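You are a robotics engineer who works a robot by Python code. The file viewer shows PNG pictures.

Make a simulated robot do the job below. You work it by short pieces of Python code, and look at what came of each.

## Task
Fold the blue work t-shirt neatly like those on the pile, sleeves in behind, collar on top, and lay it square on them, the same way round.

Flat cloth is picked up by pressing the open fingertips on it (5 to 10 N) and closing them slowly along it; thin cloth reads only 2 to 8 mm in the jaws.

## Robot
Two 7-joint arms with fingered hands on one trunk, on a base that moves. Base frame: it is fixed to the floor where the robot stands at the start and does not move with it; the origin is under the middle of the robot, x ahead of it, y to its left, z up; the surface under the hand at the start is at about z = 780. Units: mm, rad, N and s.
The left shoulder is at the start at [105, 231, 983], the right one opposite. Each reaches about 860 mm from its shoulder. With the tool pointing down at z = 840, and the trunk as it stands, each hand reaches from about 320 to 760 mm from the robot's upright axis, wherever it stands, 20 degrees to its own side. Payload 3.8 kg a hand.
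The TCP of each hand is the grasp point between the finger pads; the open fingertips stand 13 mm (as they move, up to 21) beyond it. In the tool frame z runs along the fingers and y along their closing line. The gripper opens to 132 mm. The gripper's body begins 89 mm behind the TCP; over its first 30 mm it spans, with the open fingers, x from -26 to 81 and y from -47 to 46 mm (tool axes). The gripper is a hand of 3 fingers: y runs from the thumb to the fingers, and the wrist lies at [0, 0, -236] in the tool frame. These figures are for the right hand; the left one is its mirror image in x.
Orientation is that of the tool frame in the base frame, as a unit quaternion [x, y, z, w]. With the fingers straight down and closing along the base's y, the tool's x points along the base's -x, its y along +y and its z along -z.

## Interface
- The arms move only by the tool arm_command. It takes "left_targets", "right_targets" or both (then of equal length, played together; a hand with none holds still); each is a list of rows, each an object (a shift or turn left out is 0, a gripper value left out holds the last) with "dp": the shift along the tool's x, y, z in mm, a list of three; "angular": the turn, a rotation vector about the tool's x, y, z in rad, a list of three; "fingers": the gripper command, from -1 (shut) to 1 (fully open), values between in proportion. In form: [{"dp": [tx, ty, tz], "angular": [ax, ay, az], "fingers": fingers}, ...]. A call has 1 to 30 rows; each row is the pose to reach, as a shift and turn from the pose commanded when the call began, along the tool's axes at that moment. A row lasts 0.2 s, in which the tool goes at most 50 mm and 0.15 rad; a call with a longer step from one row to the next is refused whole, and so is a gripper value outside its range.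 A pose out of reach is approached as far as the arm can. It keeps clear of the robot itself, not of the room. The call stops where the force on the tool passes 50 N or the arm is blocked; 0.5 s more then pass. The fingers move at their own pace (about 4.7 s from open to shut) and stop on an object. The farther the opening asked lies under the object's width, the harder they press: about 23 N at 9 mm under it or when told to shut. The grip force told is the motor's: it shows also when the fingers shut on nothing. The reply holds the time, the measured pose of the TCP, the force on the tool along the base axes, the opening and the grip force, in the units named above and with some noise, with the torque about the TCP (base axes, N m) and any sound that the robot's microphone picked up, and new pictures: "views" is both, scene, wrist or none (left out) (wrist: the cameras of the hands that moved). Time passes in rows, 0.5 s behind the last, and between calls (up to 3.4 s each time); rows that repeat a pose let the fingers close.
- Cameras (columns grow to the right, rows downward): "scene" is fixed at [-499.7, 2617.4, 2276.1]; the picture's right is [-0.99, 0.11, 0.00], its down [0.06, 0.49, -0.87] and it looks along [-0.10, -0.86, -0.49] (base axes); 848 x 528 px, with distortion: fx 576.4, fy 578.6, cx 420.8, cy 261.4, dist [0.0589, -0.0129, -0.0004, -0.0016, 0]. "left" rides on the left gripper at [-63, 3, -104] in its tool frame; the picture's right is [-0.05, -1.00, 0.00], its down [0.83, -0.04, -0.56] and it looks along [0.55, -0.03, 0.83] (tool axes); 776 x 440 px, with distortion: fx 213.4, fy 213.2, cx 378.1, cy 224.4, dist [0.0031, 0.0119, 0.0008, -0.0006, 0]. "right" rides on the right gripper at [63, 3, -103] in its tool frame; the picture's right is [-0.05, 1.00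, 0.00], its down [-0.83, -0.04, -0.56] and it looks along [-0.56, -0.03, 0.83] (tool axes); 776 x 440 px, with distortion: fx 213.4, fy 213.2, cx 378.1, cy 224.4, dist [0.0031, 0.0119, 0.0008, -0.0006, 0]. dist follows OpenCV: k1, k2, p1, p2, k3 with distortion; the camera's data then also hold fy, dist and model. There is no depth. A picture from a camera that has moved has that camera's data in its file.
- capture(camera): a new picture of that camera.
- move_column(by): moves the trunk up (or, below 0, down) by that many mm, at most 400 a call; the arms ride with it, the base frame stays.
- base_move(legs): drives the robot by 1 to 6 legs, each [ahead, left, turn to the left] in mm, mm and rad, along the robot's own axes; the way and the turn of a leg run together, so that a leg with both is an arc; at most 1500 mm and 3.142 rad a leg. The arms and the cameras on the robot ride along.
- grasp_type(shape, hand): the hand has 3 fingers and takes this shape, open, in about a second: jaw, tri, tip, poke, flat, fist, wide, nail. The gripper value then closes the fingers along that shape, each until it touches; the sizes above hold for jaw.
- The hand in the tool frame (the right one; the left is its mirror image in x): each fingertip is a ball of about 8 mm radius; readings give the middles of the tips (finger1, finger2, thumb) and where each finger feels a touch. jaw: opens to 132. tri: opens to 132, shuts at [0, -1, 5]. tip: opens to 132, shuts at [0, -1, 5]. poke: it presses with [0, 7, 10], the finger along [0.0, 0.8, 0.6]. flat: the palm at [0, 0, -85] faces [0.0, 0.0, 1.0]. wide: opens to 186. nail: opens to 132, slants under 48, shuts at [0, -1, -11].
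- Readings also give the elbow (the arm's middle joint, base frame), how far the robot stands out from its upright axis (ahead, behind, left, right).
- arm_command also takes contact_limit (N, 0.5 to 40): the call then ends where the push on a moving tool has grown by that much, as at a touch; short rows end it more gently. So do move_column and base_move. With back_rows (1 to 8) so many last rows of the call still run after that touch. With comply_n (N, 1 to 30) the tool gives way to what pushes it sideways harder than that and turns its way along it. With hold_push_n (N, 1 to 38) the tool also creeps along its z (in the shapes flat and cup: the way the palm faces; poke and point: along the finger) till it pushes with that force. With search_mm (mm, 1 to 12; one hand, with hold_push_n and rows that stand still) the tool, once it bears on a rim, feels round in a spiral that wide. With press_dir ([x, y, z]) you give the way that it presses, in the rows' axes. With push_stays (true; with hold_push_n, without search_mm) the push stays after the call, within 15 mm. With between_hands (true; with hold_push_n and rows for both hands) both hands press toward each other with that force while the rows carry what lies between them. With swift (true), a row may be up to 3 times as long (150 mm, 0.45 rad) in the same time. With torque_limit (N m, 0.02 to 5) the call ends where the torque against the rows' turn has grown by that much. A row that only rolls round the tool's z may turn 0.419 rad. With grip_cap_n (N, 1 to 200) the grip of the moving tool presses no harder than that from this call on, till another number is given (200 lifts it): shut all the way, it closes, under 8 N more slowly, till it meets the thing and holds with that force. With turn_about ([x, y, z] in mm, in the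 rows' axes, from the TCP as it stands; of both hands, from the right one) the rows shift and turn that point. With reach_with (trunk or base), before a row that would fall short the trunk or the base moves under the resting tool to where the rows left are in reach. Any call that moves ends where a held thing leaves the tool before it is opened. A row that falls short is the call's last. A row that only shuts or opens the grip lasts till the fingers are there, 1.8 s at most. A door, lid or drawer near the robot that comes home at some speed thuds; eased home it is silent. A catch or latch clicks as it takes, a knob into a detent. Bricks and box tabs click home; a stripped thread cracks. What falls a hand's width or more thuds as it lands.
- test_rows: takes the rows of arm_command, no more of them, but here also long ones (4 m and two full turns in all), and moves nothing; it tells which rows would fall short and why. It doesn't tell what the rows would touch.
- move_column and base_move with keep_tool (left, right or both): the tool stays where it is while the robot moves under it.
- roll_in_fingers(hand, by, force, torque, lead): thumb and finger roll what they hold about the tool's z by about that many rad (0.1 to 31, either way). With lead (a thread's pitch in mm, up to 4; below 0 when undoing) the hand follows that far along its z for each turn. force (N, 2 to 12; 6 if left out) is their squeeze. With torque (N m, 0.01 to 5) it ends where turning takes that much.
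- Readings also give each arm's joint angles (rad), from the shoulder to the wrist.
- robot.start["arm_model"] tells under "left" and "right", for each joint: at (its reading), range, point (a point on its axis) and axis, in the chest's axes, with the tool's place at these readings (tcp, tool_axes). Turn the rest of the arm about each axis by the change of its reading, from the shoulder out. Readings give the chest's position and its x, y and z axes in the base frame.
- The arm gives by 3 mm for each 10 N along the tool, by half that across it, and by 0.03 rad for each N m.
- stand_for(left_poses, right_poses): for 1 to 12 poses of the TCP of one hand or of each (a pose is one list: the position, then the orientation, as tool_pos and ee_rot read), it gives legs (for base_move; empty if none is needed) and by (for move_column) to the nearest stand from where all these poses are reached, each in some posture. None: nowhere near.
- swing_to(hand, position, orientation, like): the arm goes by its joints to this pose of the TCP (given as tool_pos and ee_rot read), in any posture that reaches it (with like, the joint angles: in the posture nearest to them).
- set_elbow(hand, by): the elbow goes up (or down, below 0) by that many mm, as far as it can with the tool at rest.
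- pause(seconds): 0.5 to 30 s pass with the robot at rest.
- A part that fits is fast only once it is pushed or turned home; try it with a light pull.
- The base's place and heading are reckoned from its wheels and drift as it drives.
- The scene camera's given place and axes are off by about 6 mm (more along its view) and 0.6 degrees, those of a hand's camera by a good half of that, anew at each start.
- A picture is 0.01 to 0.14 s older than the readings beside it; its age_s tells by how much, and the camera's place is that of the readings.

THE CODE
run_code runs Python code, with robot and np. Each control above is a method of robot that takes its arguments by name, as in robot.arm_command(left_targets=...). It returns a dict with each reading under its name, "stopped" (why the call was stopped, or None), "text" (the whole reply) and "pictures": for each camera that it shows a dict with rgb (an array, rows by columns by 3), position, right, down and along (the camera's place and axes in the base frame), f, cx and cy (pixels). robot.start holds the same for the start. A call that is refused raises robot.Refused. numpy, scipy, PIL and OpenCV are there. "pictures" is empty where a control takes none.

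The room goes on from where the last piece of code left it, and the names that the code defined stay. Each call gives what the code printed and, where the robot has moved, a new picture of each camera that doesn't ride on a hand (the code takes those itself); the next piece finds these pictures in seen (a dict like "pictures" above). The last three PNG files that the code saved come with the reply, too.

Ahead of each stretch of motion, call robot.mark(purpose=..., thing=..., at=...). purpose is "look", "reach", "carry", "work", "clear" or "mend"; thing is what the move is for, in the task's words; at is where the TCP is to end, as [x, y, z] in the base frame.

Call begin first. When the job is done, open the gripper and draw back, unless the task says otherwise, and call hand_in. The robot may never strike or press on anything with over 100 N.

Request:
begin()

```text
The code runs in /workdir/runs/start0.
time_s: 0.0
left_tool_pos: [493.4, 279.7, 1024.7]
left_ee_rot: [-0.001, 1.0, -0.003, -0.005]
left_ft_force: [0.0, 0.0, 0.0]
left_moment: [0.0, 0.0, 0.0]
left_grip_width: 132.0
left_grip_force: 0.1
left_shape: jaw
left_fingertips: [[-11.6, 74.3, 4.8], [12.3, 73.3, 4.7], [0.1, -75.1, 4.4]]
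left_joint angles: [2.843, 1.428, -1.672, 1.56, -1.04, 1.927, -0.806]
left_elbow: [279.2, 450.9, 1143.9]
right_tool_pos: [540.0, -133.5, 978.3]
right_ee_rot: [0.002, 1.0, 0.0, -0.002]
right_ft_force: [0.0, 0.0, 0.0]
right_moment: [0.0, 0.0, 0.0]
right_grip_width: 132.0
right_grip_force: 0.2
right_shape: jaw
right_fingertips: [[12.0, 73.5, 5.2], [-11.8, 73.3, 5.5], [-0.7, -74.5, 4.0]]
right_joint angles: [2.702, 1.065, -1.606, 1.452, -1.049, 1.752, 2.539]
right_elbow: [354.0, -357.1, 1147.0]
trunk travel left (down, up): [-261.0, 220.0]
robot x, y, heading: [-2.6, -0.3, 0.005]
stands out: [590.0, 300.0, 520.0, 430.0]
chest position: [61.4, 0.2, 966.3]
chest axes: [[0.8222, 0.0, -0.5692], [0.0, 1.0, 0.0], [0.5692, 0.0, 0.8222]]
at 0 s; pictures: scene
```

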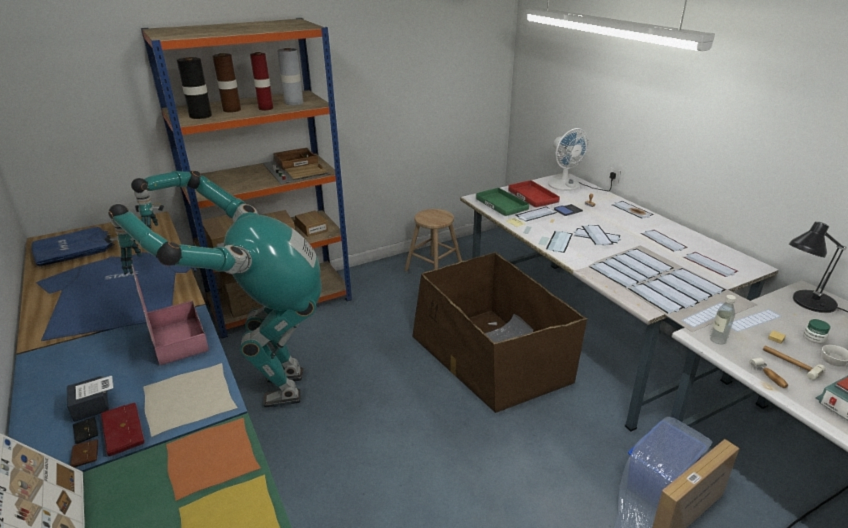

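```python
from PIL import Image
import cv2
print(robot.start.keys())
pics={}
for c in ['scene','left','right']:
    r=robot.capture(camera=c)
    p=r['pictures'][c]; pics[c]=p
    print(c,{k:v for k,v in p.items() if k!='rgb'})
Image.fromarray(pics['scene']['rgb'][170:400,0:280]).resize((1400,1150),Image.BICUBIC).save('s.png')
Image.fromarray(pics['left']['rgb']).resize((1552,880),Image.BICUBIC).save('l.png')
Image.fromarray(pics['right']['rgb']).resize((1552,880),Image.BICUBIC).save('r.png')
print(robot.start['arm_model'])
```

```text
dict_keys(['stopped', 'text', 'time_s', 'left_tool_pos', 'left_ee_rot', 'left_ft_force', 'left_moment', 'left_grip_width', 'left_grip_force', 'left_shape', 'left_fingertips', 'left_joint angles', 'left_elbow', 'right_tool_pos', 'right_ee_rot', 'right_ft_force', 'right_moment', 'right_grip_width', 'right_grip_force', 'right_shape', 'right_fingertips', 'right_joint angles', 'right_elbow', 'trunk travel left (down, up)', 'robot x, y, heading', 'stands out', 'chest position', 'chest axes', 'pictures', 'arm_model'])
scene {'position': array([-499.7, 2617.4, 2276.1]), 'right': array([-0.9934,  0.1149,  0.    ]), 'down': array([ 0.0568,  0.4911, -0.8693]), 'along': array([-0.0999, -0.8635, -0.4943]), 'f': 576.4, 'cx': 420.8, 'cy': 261.4, 'fy': 578.6, 'dist': array([ 0.0589, -0.0129, -0.0004, -0.0016,  0.    ]), 'model': 'radial', 'age_s': 0.035}
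left {'position': array([ 557.6,  283.1, 1127.8]), 'right': array([ 0.0523, -0.9987,  0.0045]), 'down': array([-0.8257, -0.0408,  0.5625]), 'along': array([-0.5616, -0.0331, -0.8268]), 'f': 213.4, 'cx': 378.1, 'cy': 224.4, 'fy': 213.2, 'dist': array([ 0.0031,  0.0119,  0.0008, -0.0006,  0.    ]), 'model': 'radial', 'age_s': 0.04}
right {'position': array([ 476.7, -129.5, 1082.4]), 'right': array([ 5.870e-02,  9.983e-01, -3.000e-04]), 'down': array([ 0.8315, -0.0489,  0.5533]), 'along': array([ 0.5524, -0.0327, -0.8329]), 'f': 213.4, 'cx': 378.1, 'cy': 224.4, 'fy': 213.2, 'dist': array([ 0.0031,  0.0119,  0.0008, -0.0006,  0.    ]), 'model': 'radial', 'age_s': 0.052}
{'left': {'at': [2.84244, 1.42698, -1.67203, 1.56102, -1.04039, 1.92737, -0.80669], 'range': [[-1.15192, 2.96706], [-0.40143, 2.56563], [-2.56563, 2.56563], [0.03491, 2.51327], [-2.86234, 2.86234], [-2.00713, 2.00713], [-3.00197, 3.00197]], 'point': [[20.0, 173.9, 0.0], [26.0, 231.1, 38.1], [38.3, 302.8, 101.8], [77.5, 450.9, 270.2], [115.7, 411.5, 353.5], [189.0, 280.8, 489.5], [219.9, 280.5, 444.0]], 'axis': [[0.0, -0.9553, -0.2955], [-0.9556, -0.0871, 0.2815], [-0.1265, -0.7415, -0.6589], [0.9238, 0.1539, -0.3506], [-0.3626, 0.6458, -0.6719], [0.5735, 0.7229, 0.3853], [-0.5618, 0.0047, 0.8273]], 'slides': [False, False, False, False, False, False, False], 'tcp': [321.8, 279.7, 294.0], 'tool_axes': [[-0.8273, -0.0014, -0.5618], [0.0015, 1.0, -0.0047], [0.5618, -0.0047, -0.8273]]}, 'right': {'at': [2.70177, 1.06517, -1.60553, 1.45176, -1.04912, 1.75196, 2.5398], 'range': [[-1.15192, 2.96706], [-0.40143, 2.56563], [-2.56563, 2.56563], [0.03491, 2.51327], [-2.86234, 2.86234], [-2.00713, 2.00713], [-3.00197, 3.00197]], 'point': [[20.0, -173.9, 0.0], [28.7, -231.4, 37.1], [58.4, -276.8, 117.2], [137.4, -356.9, 315.1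], [179.5, -296.8, 382.6], [252.5, -133.4, 477.1], [283.6, -133.4, 431.8]], 'axis': [[0.0, -0.9553, 0.2955], [0.9048, -0.1258, -0.4068], [0.3071, -0.4689, 0.8281], [-0.894, 0.1561, 0.4199], [0.3603, 0.8075, 0.467], [-0.6764, 0.5709, -0.4654], [0.567, 0.0002, -0.8237]], 'slides': [False, False, False, False, False, False, False], 'tcp': [386.5, -133.4, 282.4], 'tool_axes': [[-0.8237, 0.0058, -0.5669], [0.0047, 1.0, 0.0035], [0.567, 0.0002, -0.8237]]}}
at 0 s; pictures: s.png, l.png, r.png
```

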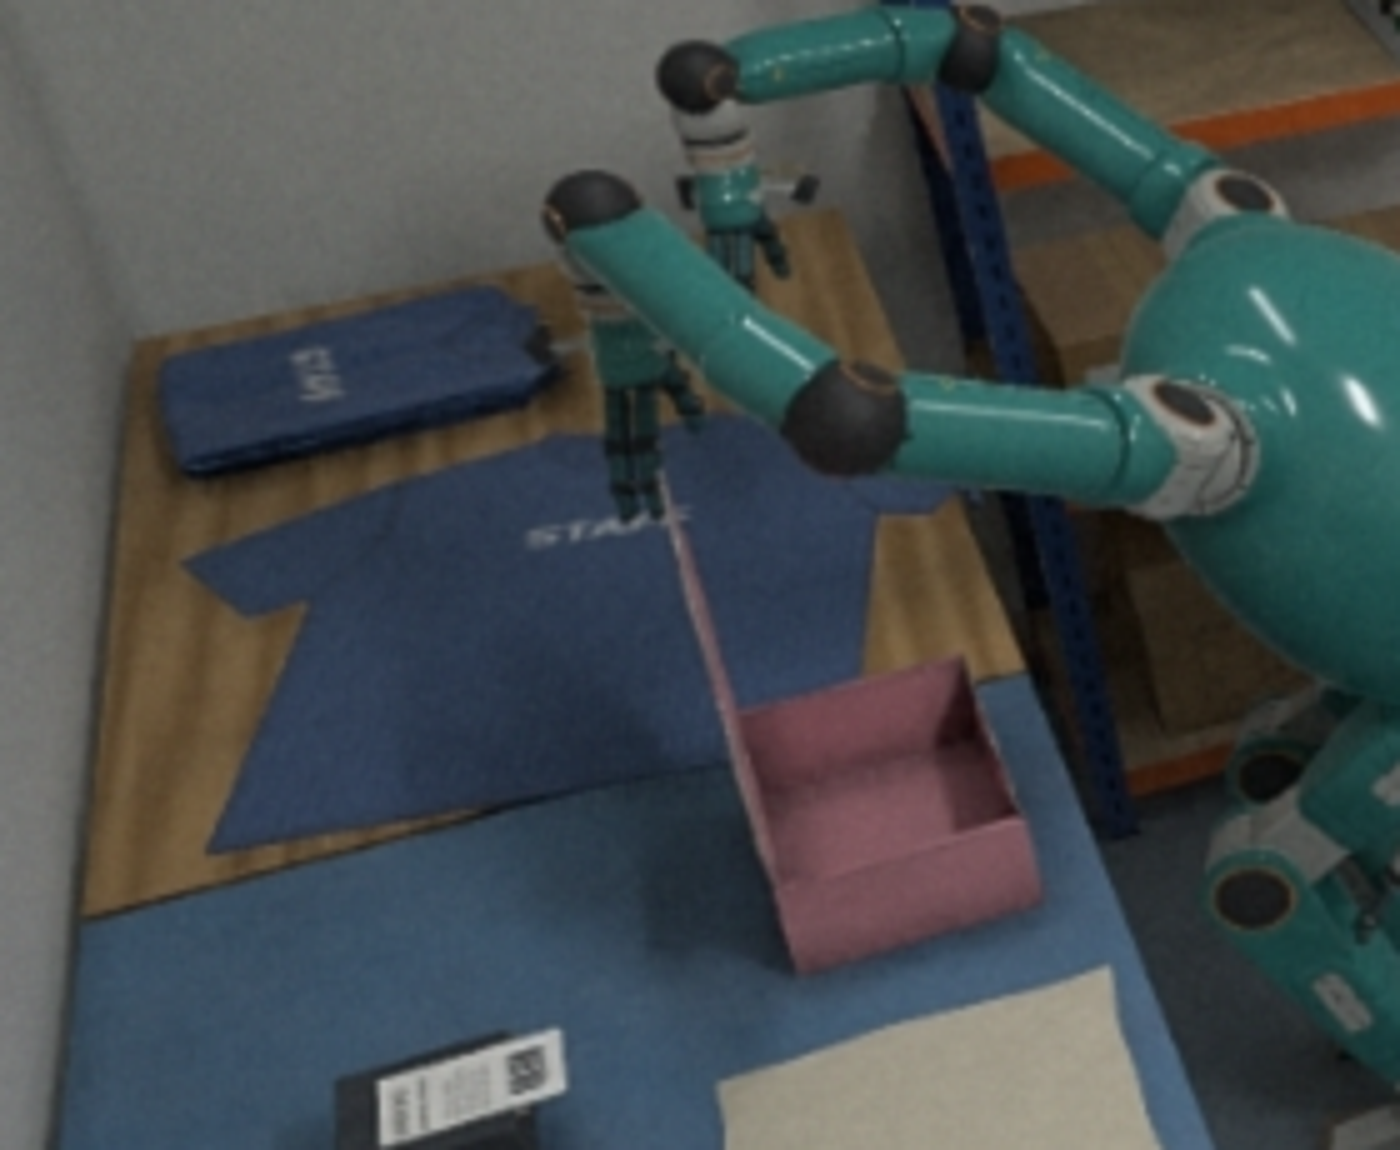

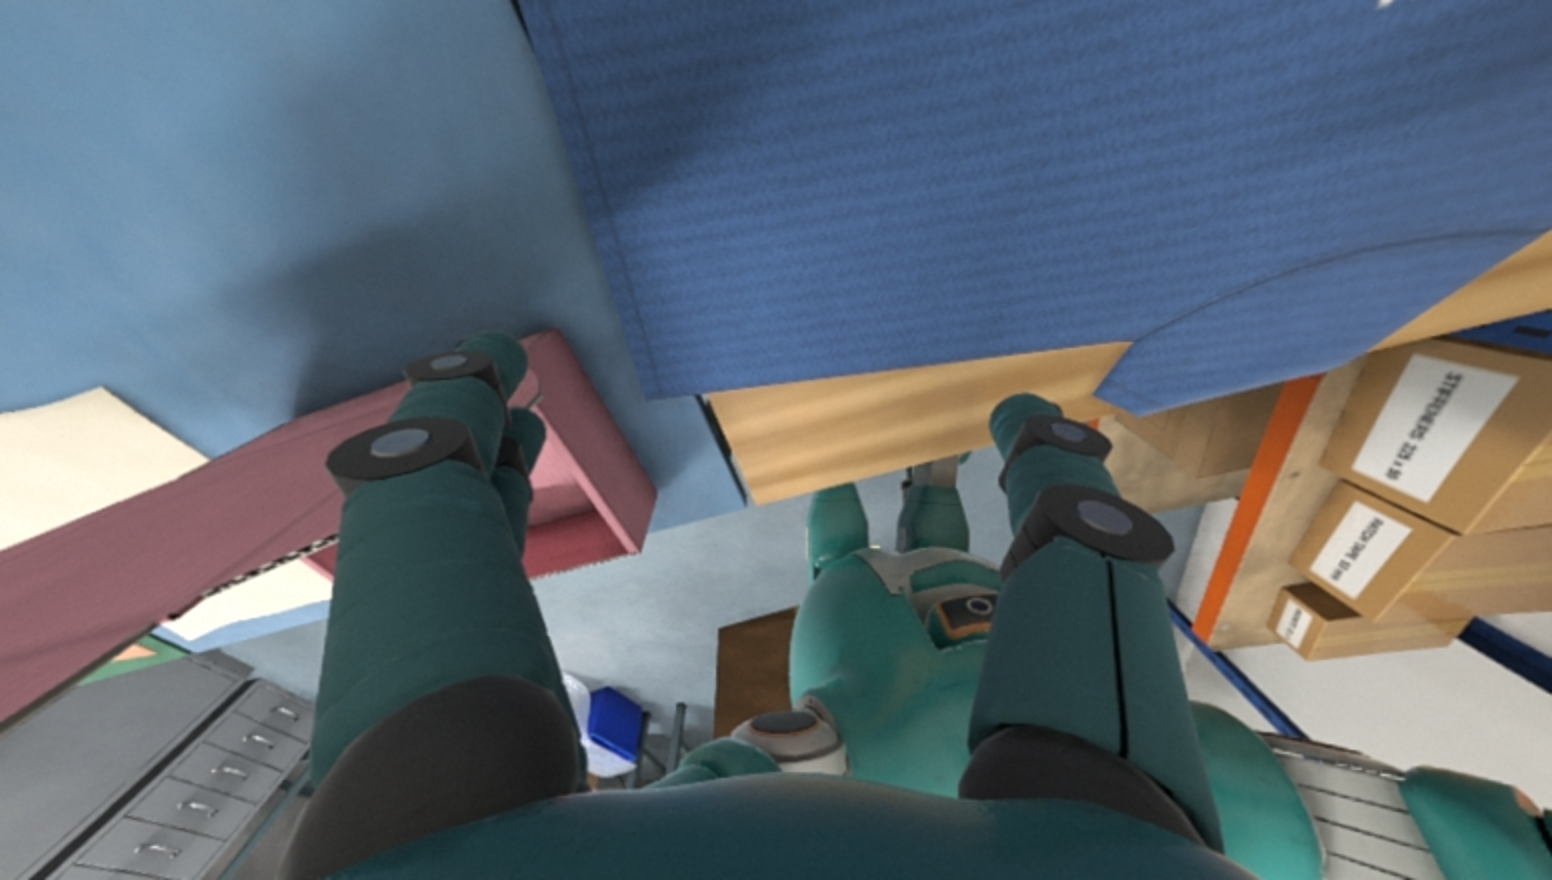

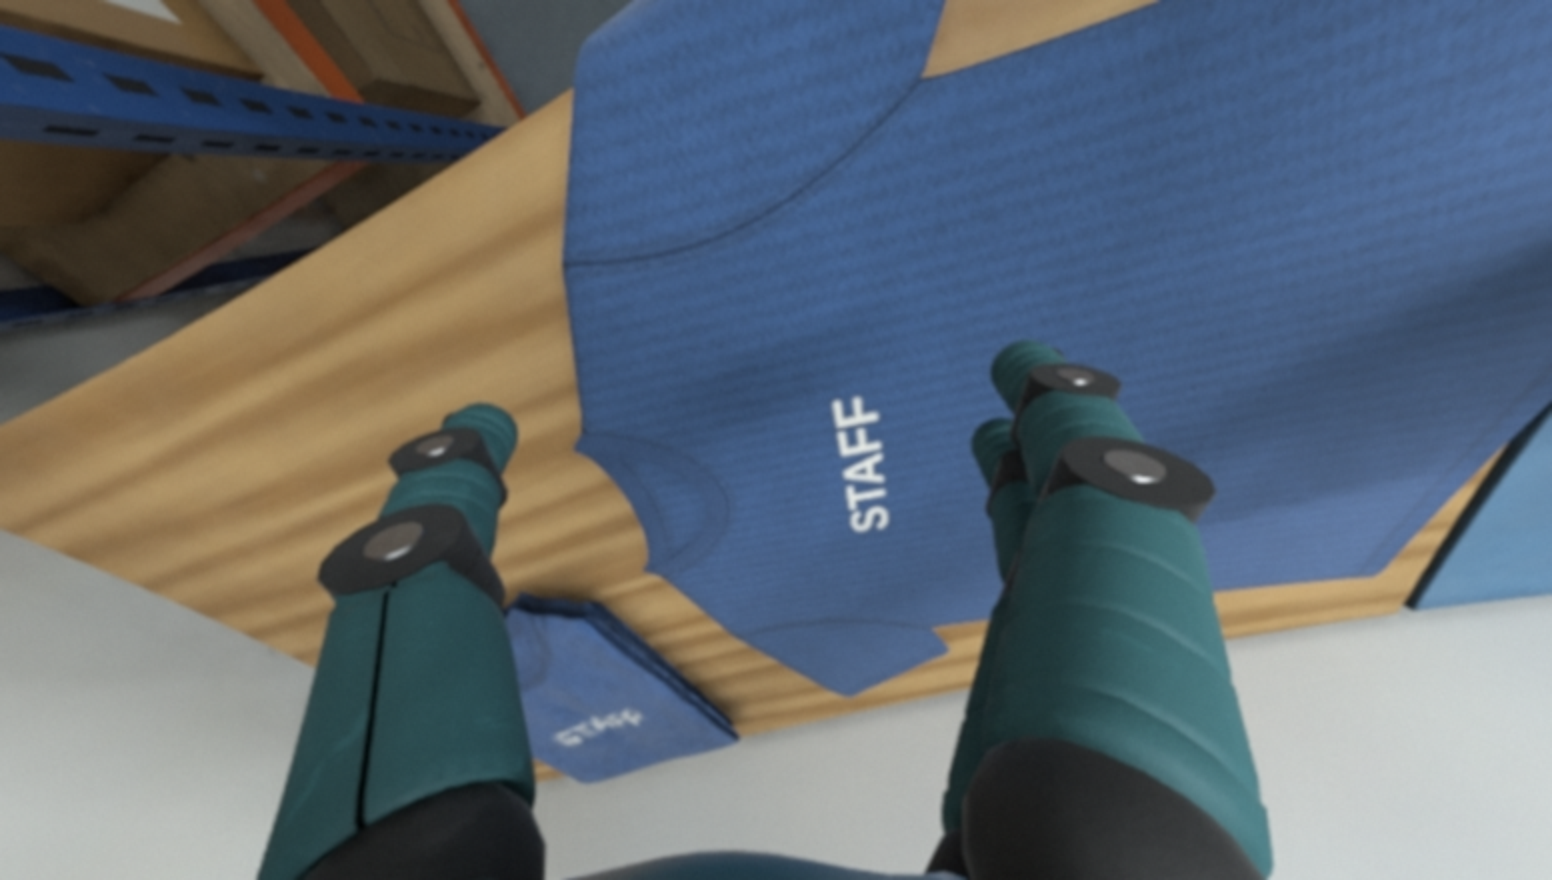

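```python
from scipy.spatial.transform import Rotation as R, Slerp
def proj(p,P):
    P=np.asarray(P,float); d=P-p['position']
    x=d@p['right']; y=d@p['down']; z=d@p['along']
    zz=np.where(z>1,z,np.nan)
    x=x/zz;y=y/zz
    k1,k2,p1,p2,k3=p['dist']; r2=x*x+y*y
    rad=1+k1*r2+k2*r2*r2+k3*r2**3
    xd=x*rad+2*p1*x*y+p2*(r2+2*x*x); yd=y*rad+p1*(r2+2*y*y)+2*p2*x*y
    return np.stack([p['f']*xd+p['cx'],p['fy']*yd+p['cy']],-1)
def ray(p,u,v):
    K=np.array([[p['f'],0,p['cx']],[0,p['fy'],p['cy']],[0,0,1]])
    xy=cv2.undistortPoints(np.array([[[u,v]]],float),K,np.array(p['dist'],float))[0,0]
    d=xy[0]*np.array(p['right'])+xy[1]*np.array(p['down'])+np.array(p['along'])
    return d/np.linalg.norm(d)
def bp(p,u,v,z=780):
    d=ray(p,u,v); t=(z-p['position'][2])/d[2]; return p['position']+t*d
def ortho(p,xr=(150,1250),yr=(-850,650),z=780,s=1.0,grid=100,gain=1.0):
    # up = +x, left = +y
    xs=np.arange(xr[1],xr[0],-1/s); ys=np.arange(yr[1],yr[0],-1/s)
    X,Y=np.meshgrid(xs,ys,indexing='ij')
    uv=proj(p,np.stack([X,Y,np.full_like(X,z)],-1)); uv=np.nan_to_num(uv,nan=-100)
    im=cv2.remap(np.ascontiguousarray(p['rgb']),uv[...,0].astype('f4'),uv[...,1].astype('f4'),cv2.INTER_CUBIC)
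    im=np.clip(im*gain,0,255).astype('u1')
    if grid:
        ov=im.copy()
        for x in range(int(np.ceil(xr[0]/grid)*grid),xr[1],grid):
            r=int((xr[1]-x)*s); cv2.line(ov,(0,r),(im.shape[1],r),(255,255,0),1); cv2.putText(im,str(x),(2,r-3),0,0.5,(255,255,0),1); cv2.putText(ov,str(x),(2,r-3),0,0.5,(255,255,0),1)
        for y in range(int(np.ceil(yr[0]/grid)*grid),yr[1],grid):
            c=int((yr[1]-y)*s); cv2.line(ov,(c,0),(c,im.shape[0]),(255,255,0),1); cv2.putText(im,str(y),(c+2,14),0,0.5,(255,255,0),1);cv2.putText(ov,str(y),(c+2,14),0,0.5,(255,255,0),1)
        im=cv2.addWeighted(im,0.7,ov,0.3,0)
    return im
def save(im,n): Image.fromarray(im).save(n)
def avg(c,n=8):
    ps=[robot.capture(camera=c)['pictures'][c] for i in range(n)]
    p=dict(ps[-1]); p['rgb']=np.mean([q['rgb'] for q in ps],0).astype('u1'); return p
for c in pics: pics[c]=avg(c)
save(ortho(pics['scene'],gain=1.6),'s.png');save(ortho(pics['left']),'l.png');save(ortho(pics['right']),'r.png')
pics0=dict(pics)
```

```text
at 0 s; pictures: s.png, l.png, r.png
```

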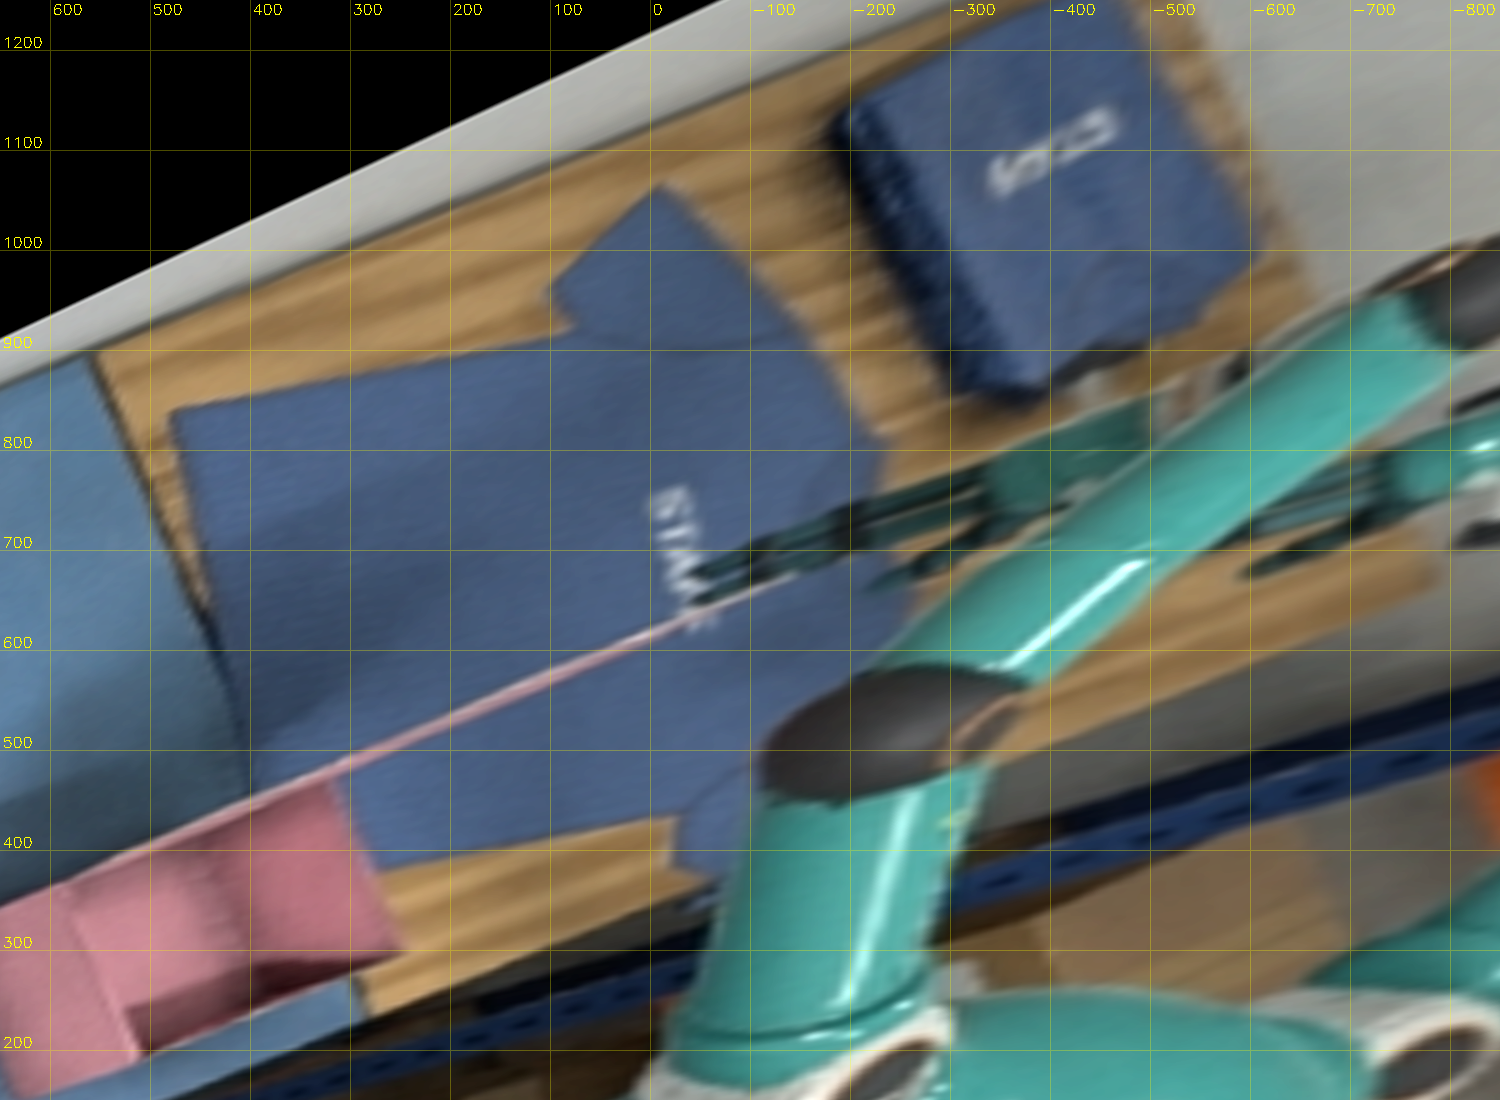

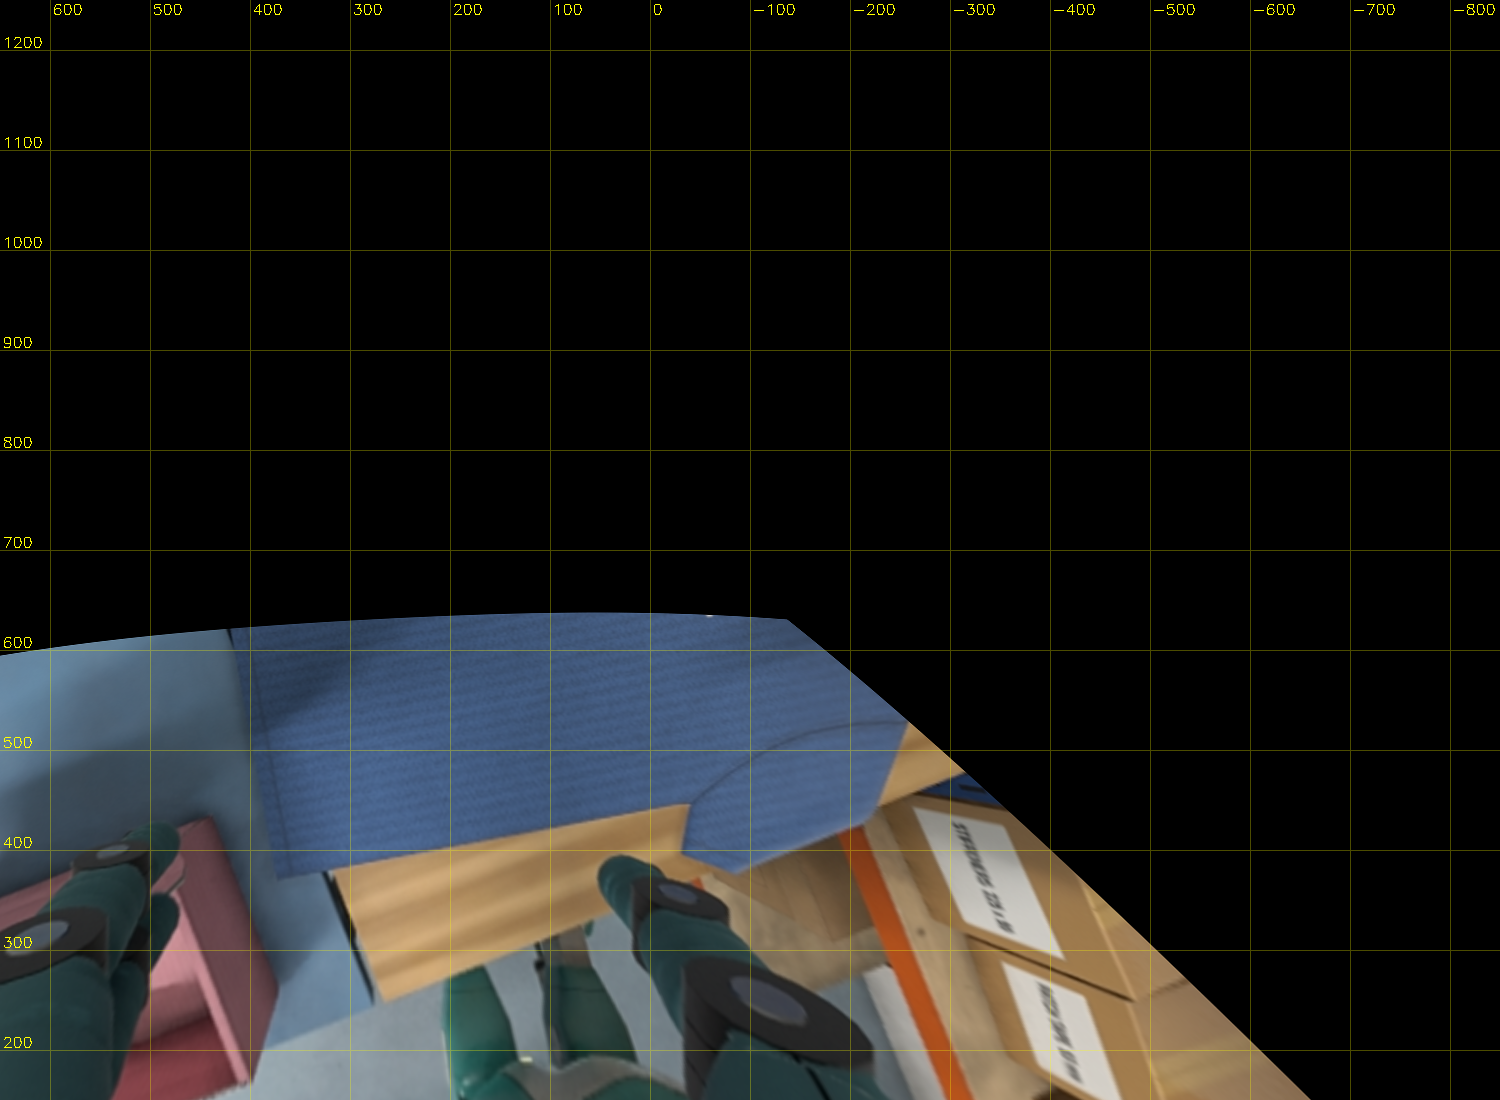

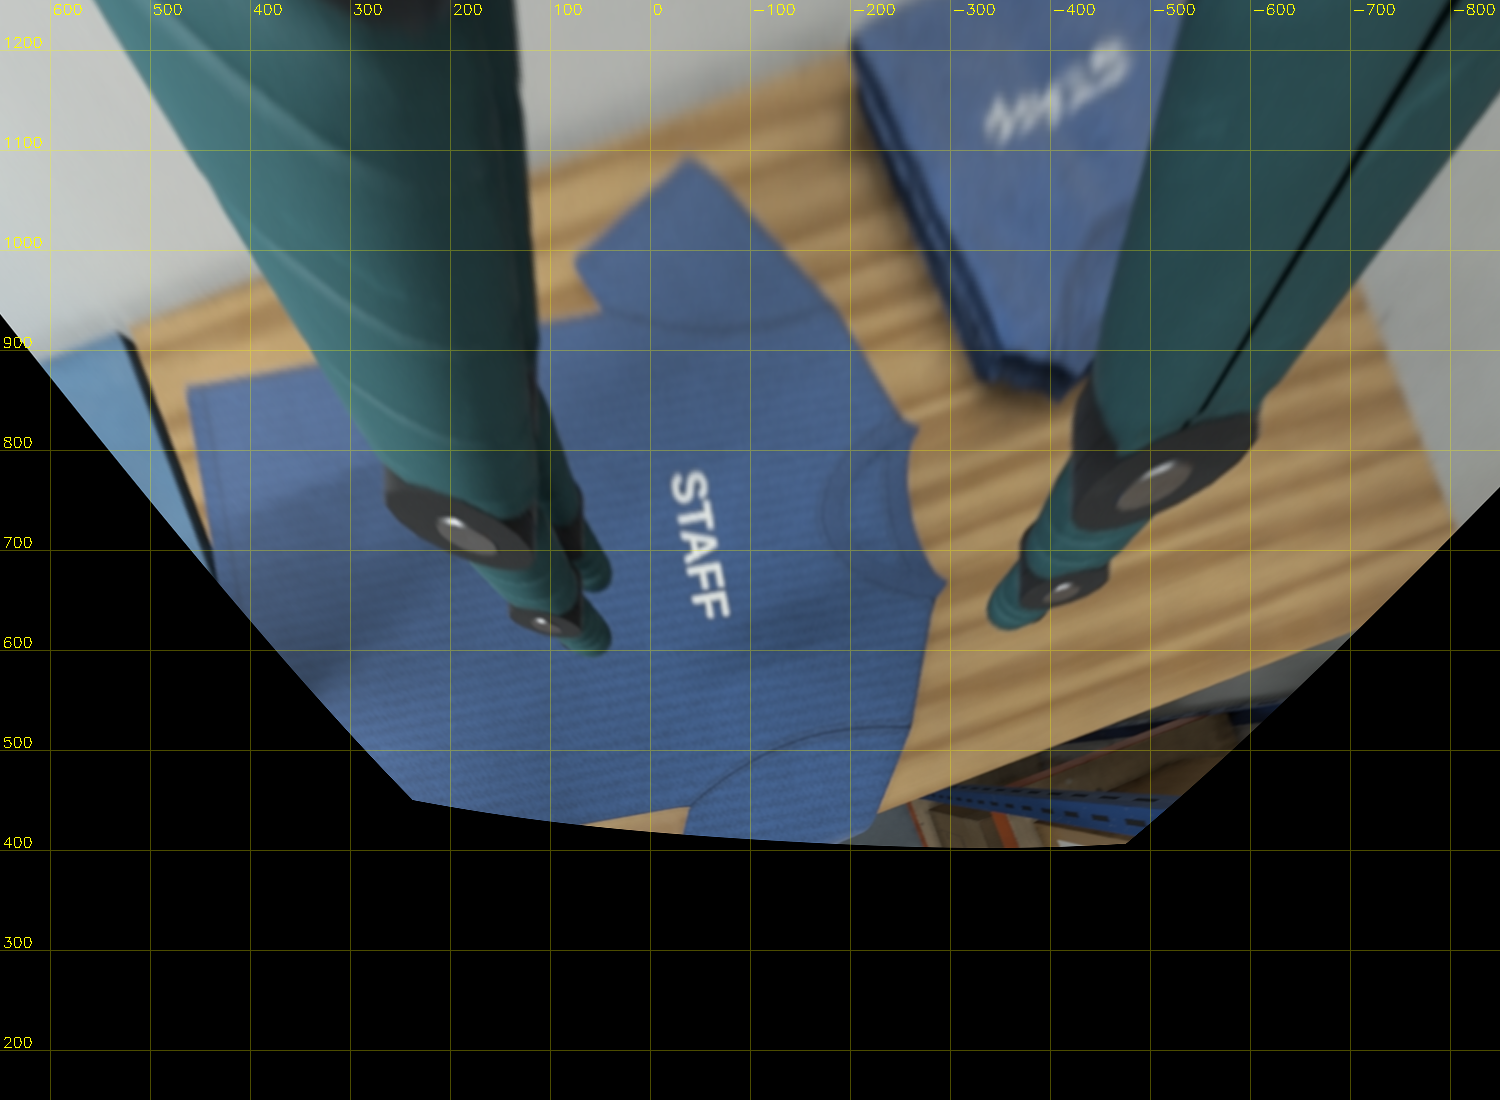

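```python
sc=avg('scene',24); pics['scene']=sc
def crop(p,x0,y0,x1,y1,k,gain=1.0,step=10):
    im=np.clip(cv2.resize(p['rgb'][y0:y1,x0:x1],None,fx=k,fy=k,interpolation=cv2.INTER_CUBIC)*gain,0,255).astype('u1')
    if step:
        for x in range((x0//step+1)*step,x1,step):
            c=int((x-x0+.5)*k); cv2.line(im,(c,0),(c,8),(255,255,0),1); cv2.putText(im,str(x),(c-12,22),0,0.4,(255,255,0),1)
        for y in range((y0//step+1)*step,y1,step):
            c=int((y-y0+.5)*k); cv2.line(im,(0,c),(8,c),(255,255,0),1); cv2.putText(im,str(y),(10,c+4),0,0.4,(255,255,0),1)
    return im
save(crop(sc,20,210,130,280,12,2.0),'a.png')
save(crop(sc,120,0,380,430,3,1.6,20),'b.png')
save(crop(pics['right'],230,270,400,410,8,1.2),'c.png')
```

```text
at 0 s; pictures: a.png, b.png, c.png
```

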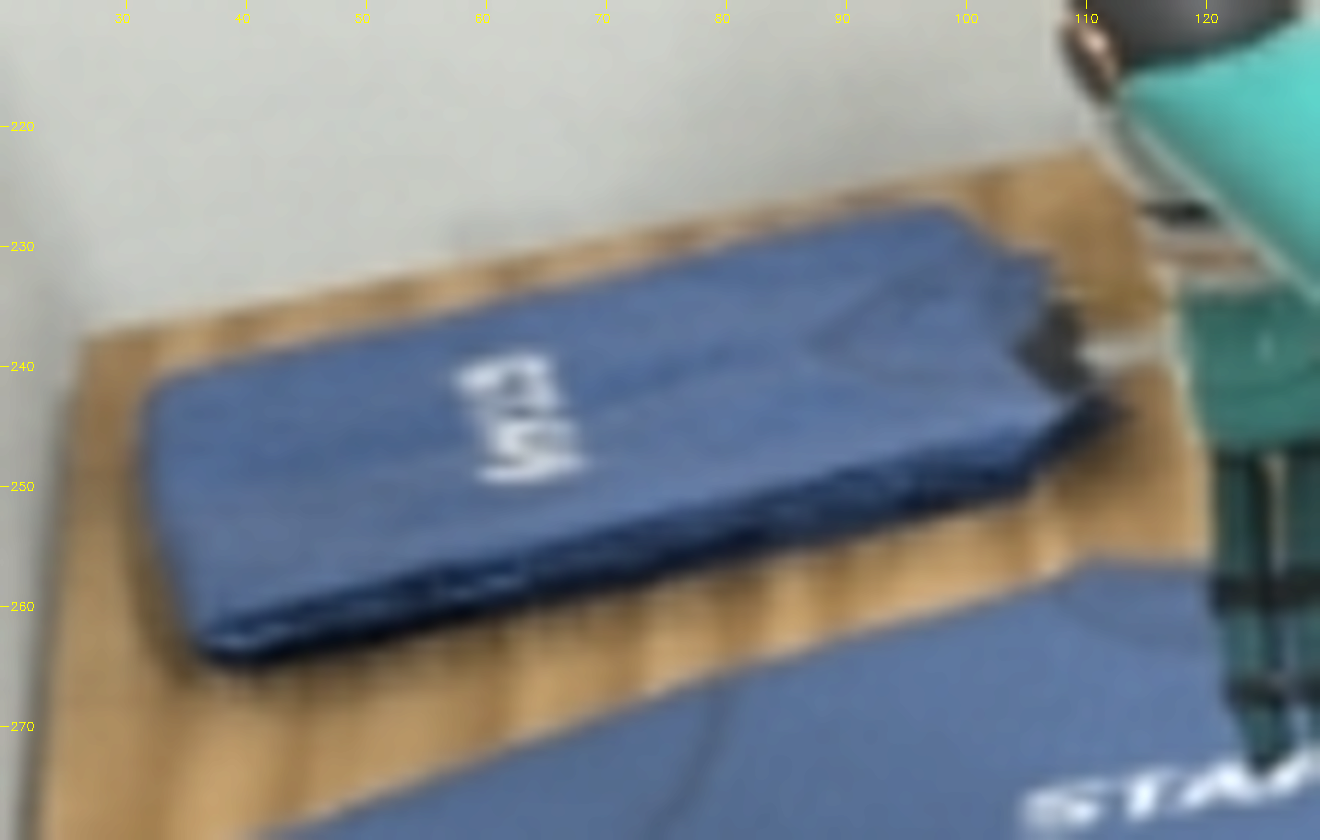

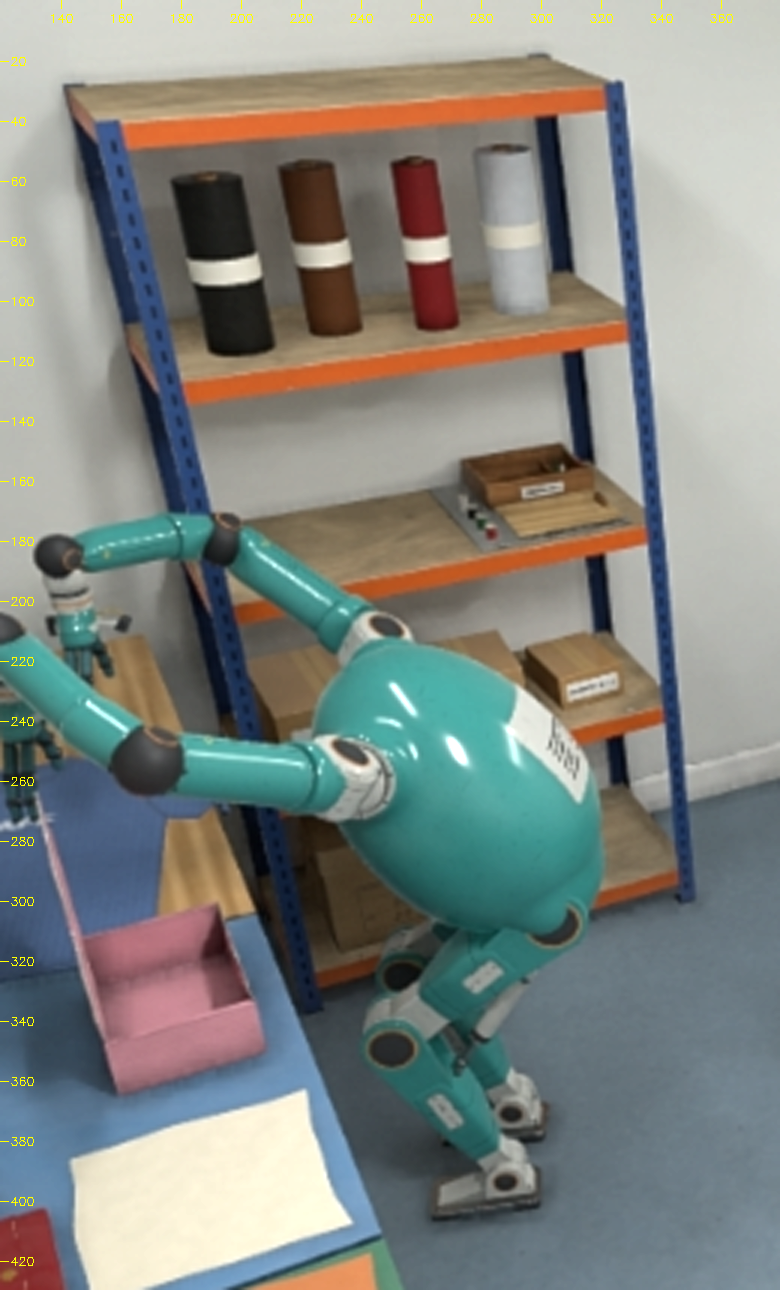

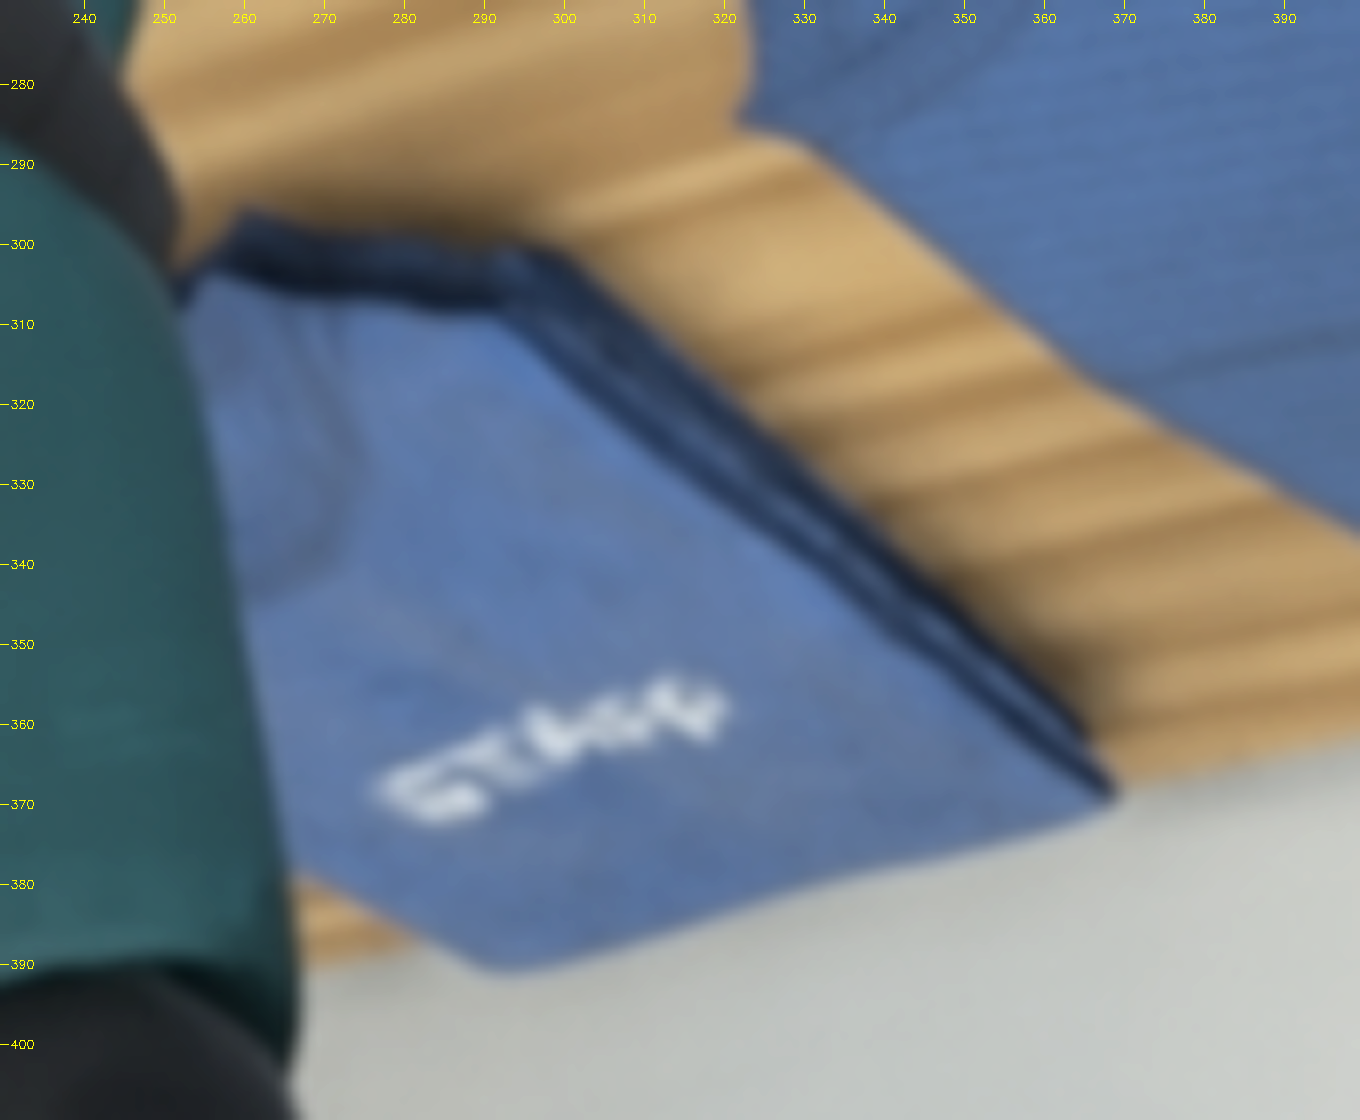

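```python
from scipy.optimize import least_squares
S=np.array([[840,478],[920,75],[1067,-10],[962,102],[810,-238],[433,-23],[752,-18],[900,555],[235,280]],float)
Rr=np.array([[860,460],[935,48],[1088,-38],[986,75],[822,-268],[444,-40],[765,-38],[912,522],[248,270]],float)
uv=proj(sc,np.c_[S,np.full(len(S),780)])
def rotcam(p,w):
    q=dict(p); M=R.from_rotvec(w).as_matrix()
    for k in ['right','down','along']: q[k]=M@p[k]
    return q
res=least_squares(lambda w:(proj(rotcam(sc,w),np.c_[Rr,np.full(len(S),780)])-uv).ravel(),np.zeros(3))
wsc=res.x; print(np.degrees(wsc),res.fun.round(1))
def fix(p): return rotcam(p,wsc)
scf=fix(sc)
def tri(obs):
    A=np.zeros((3,3));b=np.zeros(3)
    for p,u,v in obs:
        d=ray(p,u,v);M=np.eye(3)-np.outer(d,d);A+=M;b+=M@p['position']
    X=np.linalg.solve(A,b); return X.round(0),[np.round(proj(p,X)-[u,v],1) for p,u,v in obs]
pr=pics['right']
print('far left',tri([(scf,36,262),(pr,369,369)]))
print('far right',tri([(scf,31.5,241.5),(pr,291,391)]))
print('near left',tri([(scf,101,245),(pr,292,309)]))
print('neck bottom',tri([(scf,87,238.5),(pr,272,339)]))
print('text',tri([(scf,62.5,244.5),(pr,298,363)]))
th=np.radians(20.7); U=np.array([np.cos(th),np.sin(th),0]); V=np.array([-np.sin(th),np.cos(th),0])
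def uvz(P): return np.array([P@U,P@V,P[2]]).round(0)
for n,px in dict(shelfFL=(224,337),shelfFR=(348,300),footL=(264,405),footLh=(299,401),footRh=(301,378)).items():
    P=bp(scf,*px,0);print(n,P.round(),uvz(P))
for n,px in dict(tblFR=(167,211.5),tblBR=(26,238),tblFL=(204,304),tblBL=(16.5,353.5),boxNL=(207.5,350),boxFL=(159,364)).items():
    P=bp(scf,*px,780);print(n,P.round(),uvz(P))
for z in [830]:
  for n,px in dict(FL=(36,262),FR=(31.5,241.5),NL=(101,245),NR=(98,226.5),neckR=(106.5,231)).items():
    P=bp(scf,*px,z);print(n,P.round(),uvz(P))
save(ortho(scf,z=830,xr=(650,1300),yr=(-750,-100),s=1.5,gain=1.7,grid=50),'a.png')
save(ortho(pr,z=830,xr=(650,1300),yr=(-750,-100),s=1.5,grid=50),'b.png')
save(crop(sc,110,240,220,380,8,1.7),'c.png')
```

```text
[-0.00914933 -0.50395395 -0.18605155] [-1.2  0.7  0.5 -0.  -0.6  0.3 -1.4  0.2  0.7 -0.2 -0.3  0.2 -0.1  0.5
  3.  -1.8 -1.1  0.5]
far left (array([1140., -194.,  808.]), [array([0. , 0.1]), array([-0.1,  0.2])])
far right (array([1272., -450.,  804.]), [array([-0.2, -0.5]), array([ 0.5, -1.1])])
near left (array([ 882., -343.,  802.]), [array([1.1, 1.2]), array([-1.3,  4.1])])
neck bottom (array([ 977., -415.,  811.]), [array([0.6, 1. ]), array([-1.4,  3. ])])
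text (array([1090., -380.,  808.]), [array([-0.1, -0.2]), array([ 0.1, -0.3])])
shelfFL [ 427. -543.    0.] [ 207. -659.    0.]
shelfFR [-371. -870.    0.] [-654. -683.    0.]
footL [ 98. 123.   0.] [135.  81.   0.]
footLh [-91. 118.   0.] [-44. 143.   0.]
footRh [-90. -74.   0.] [-111.  -38.    0.]
tblFR [ 675. -811.  780.] [ 344. -997.  780.]
tblBR [1346. -543.  780.] [1067. -983.  780.]
tblFL [245. 269. 780.] [324. 165. 780.]
tblBL [913. 536. 780.] [1043.  179.  780.]
boxNL [161. 621. 780.] [370. 524. 780.]
boxFL [332. 686. 780.] [553. 524. 780.]
FL [1116. -153.  830.] [ 990. -538.  830.]
FR [1237. -390.  830.] [1019. -803.  830.]
NL [ 867. -302.  830.] [ 704. -589.  830.]
NR [ 961. -536.  830.] [ 709. -841.  830.]
neckR [ 895. -471.  830.] [ 671. -757.  830.]
at 0 s; pictures: a.png, b.png, c.png
```

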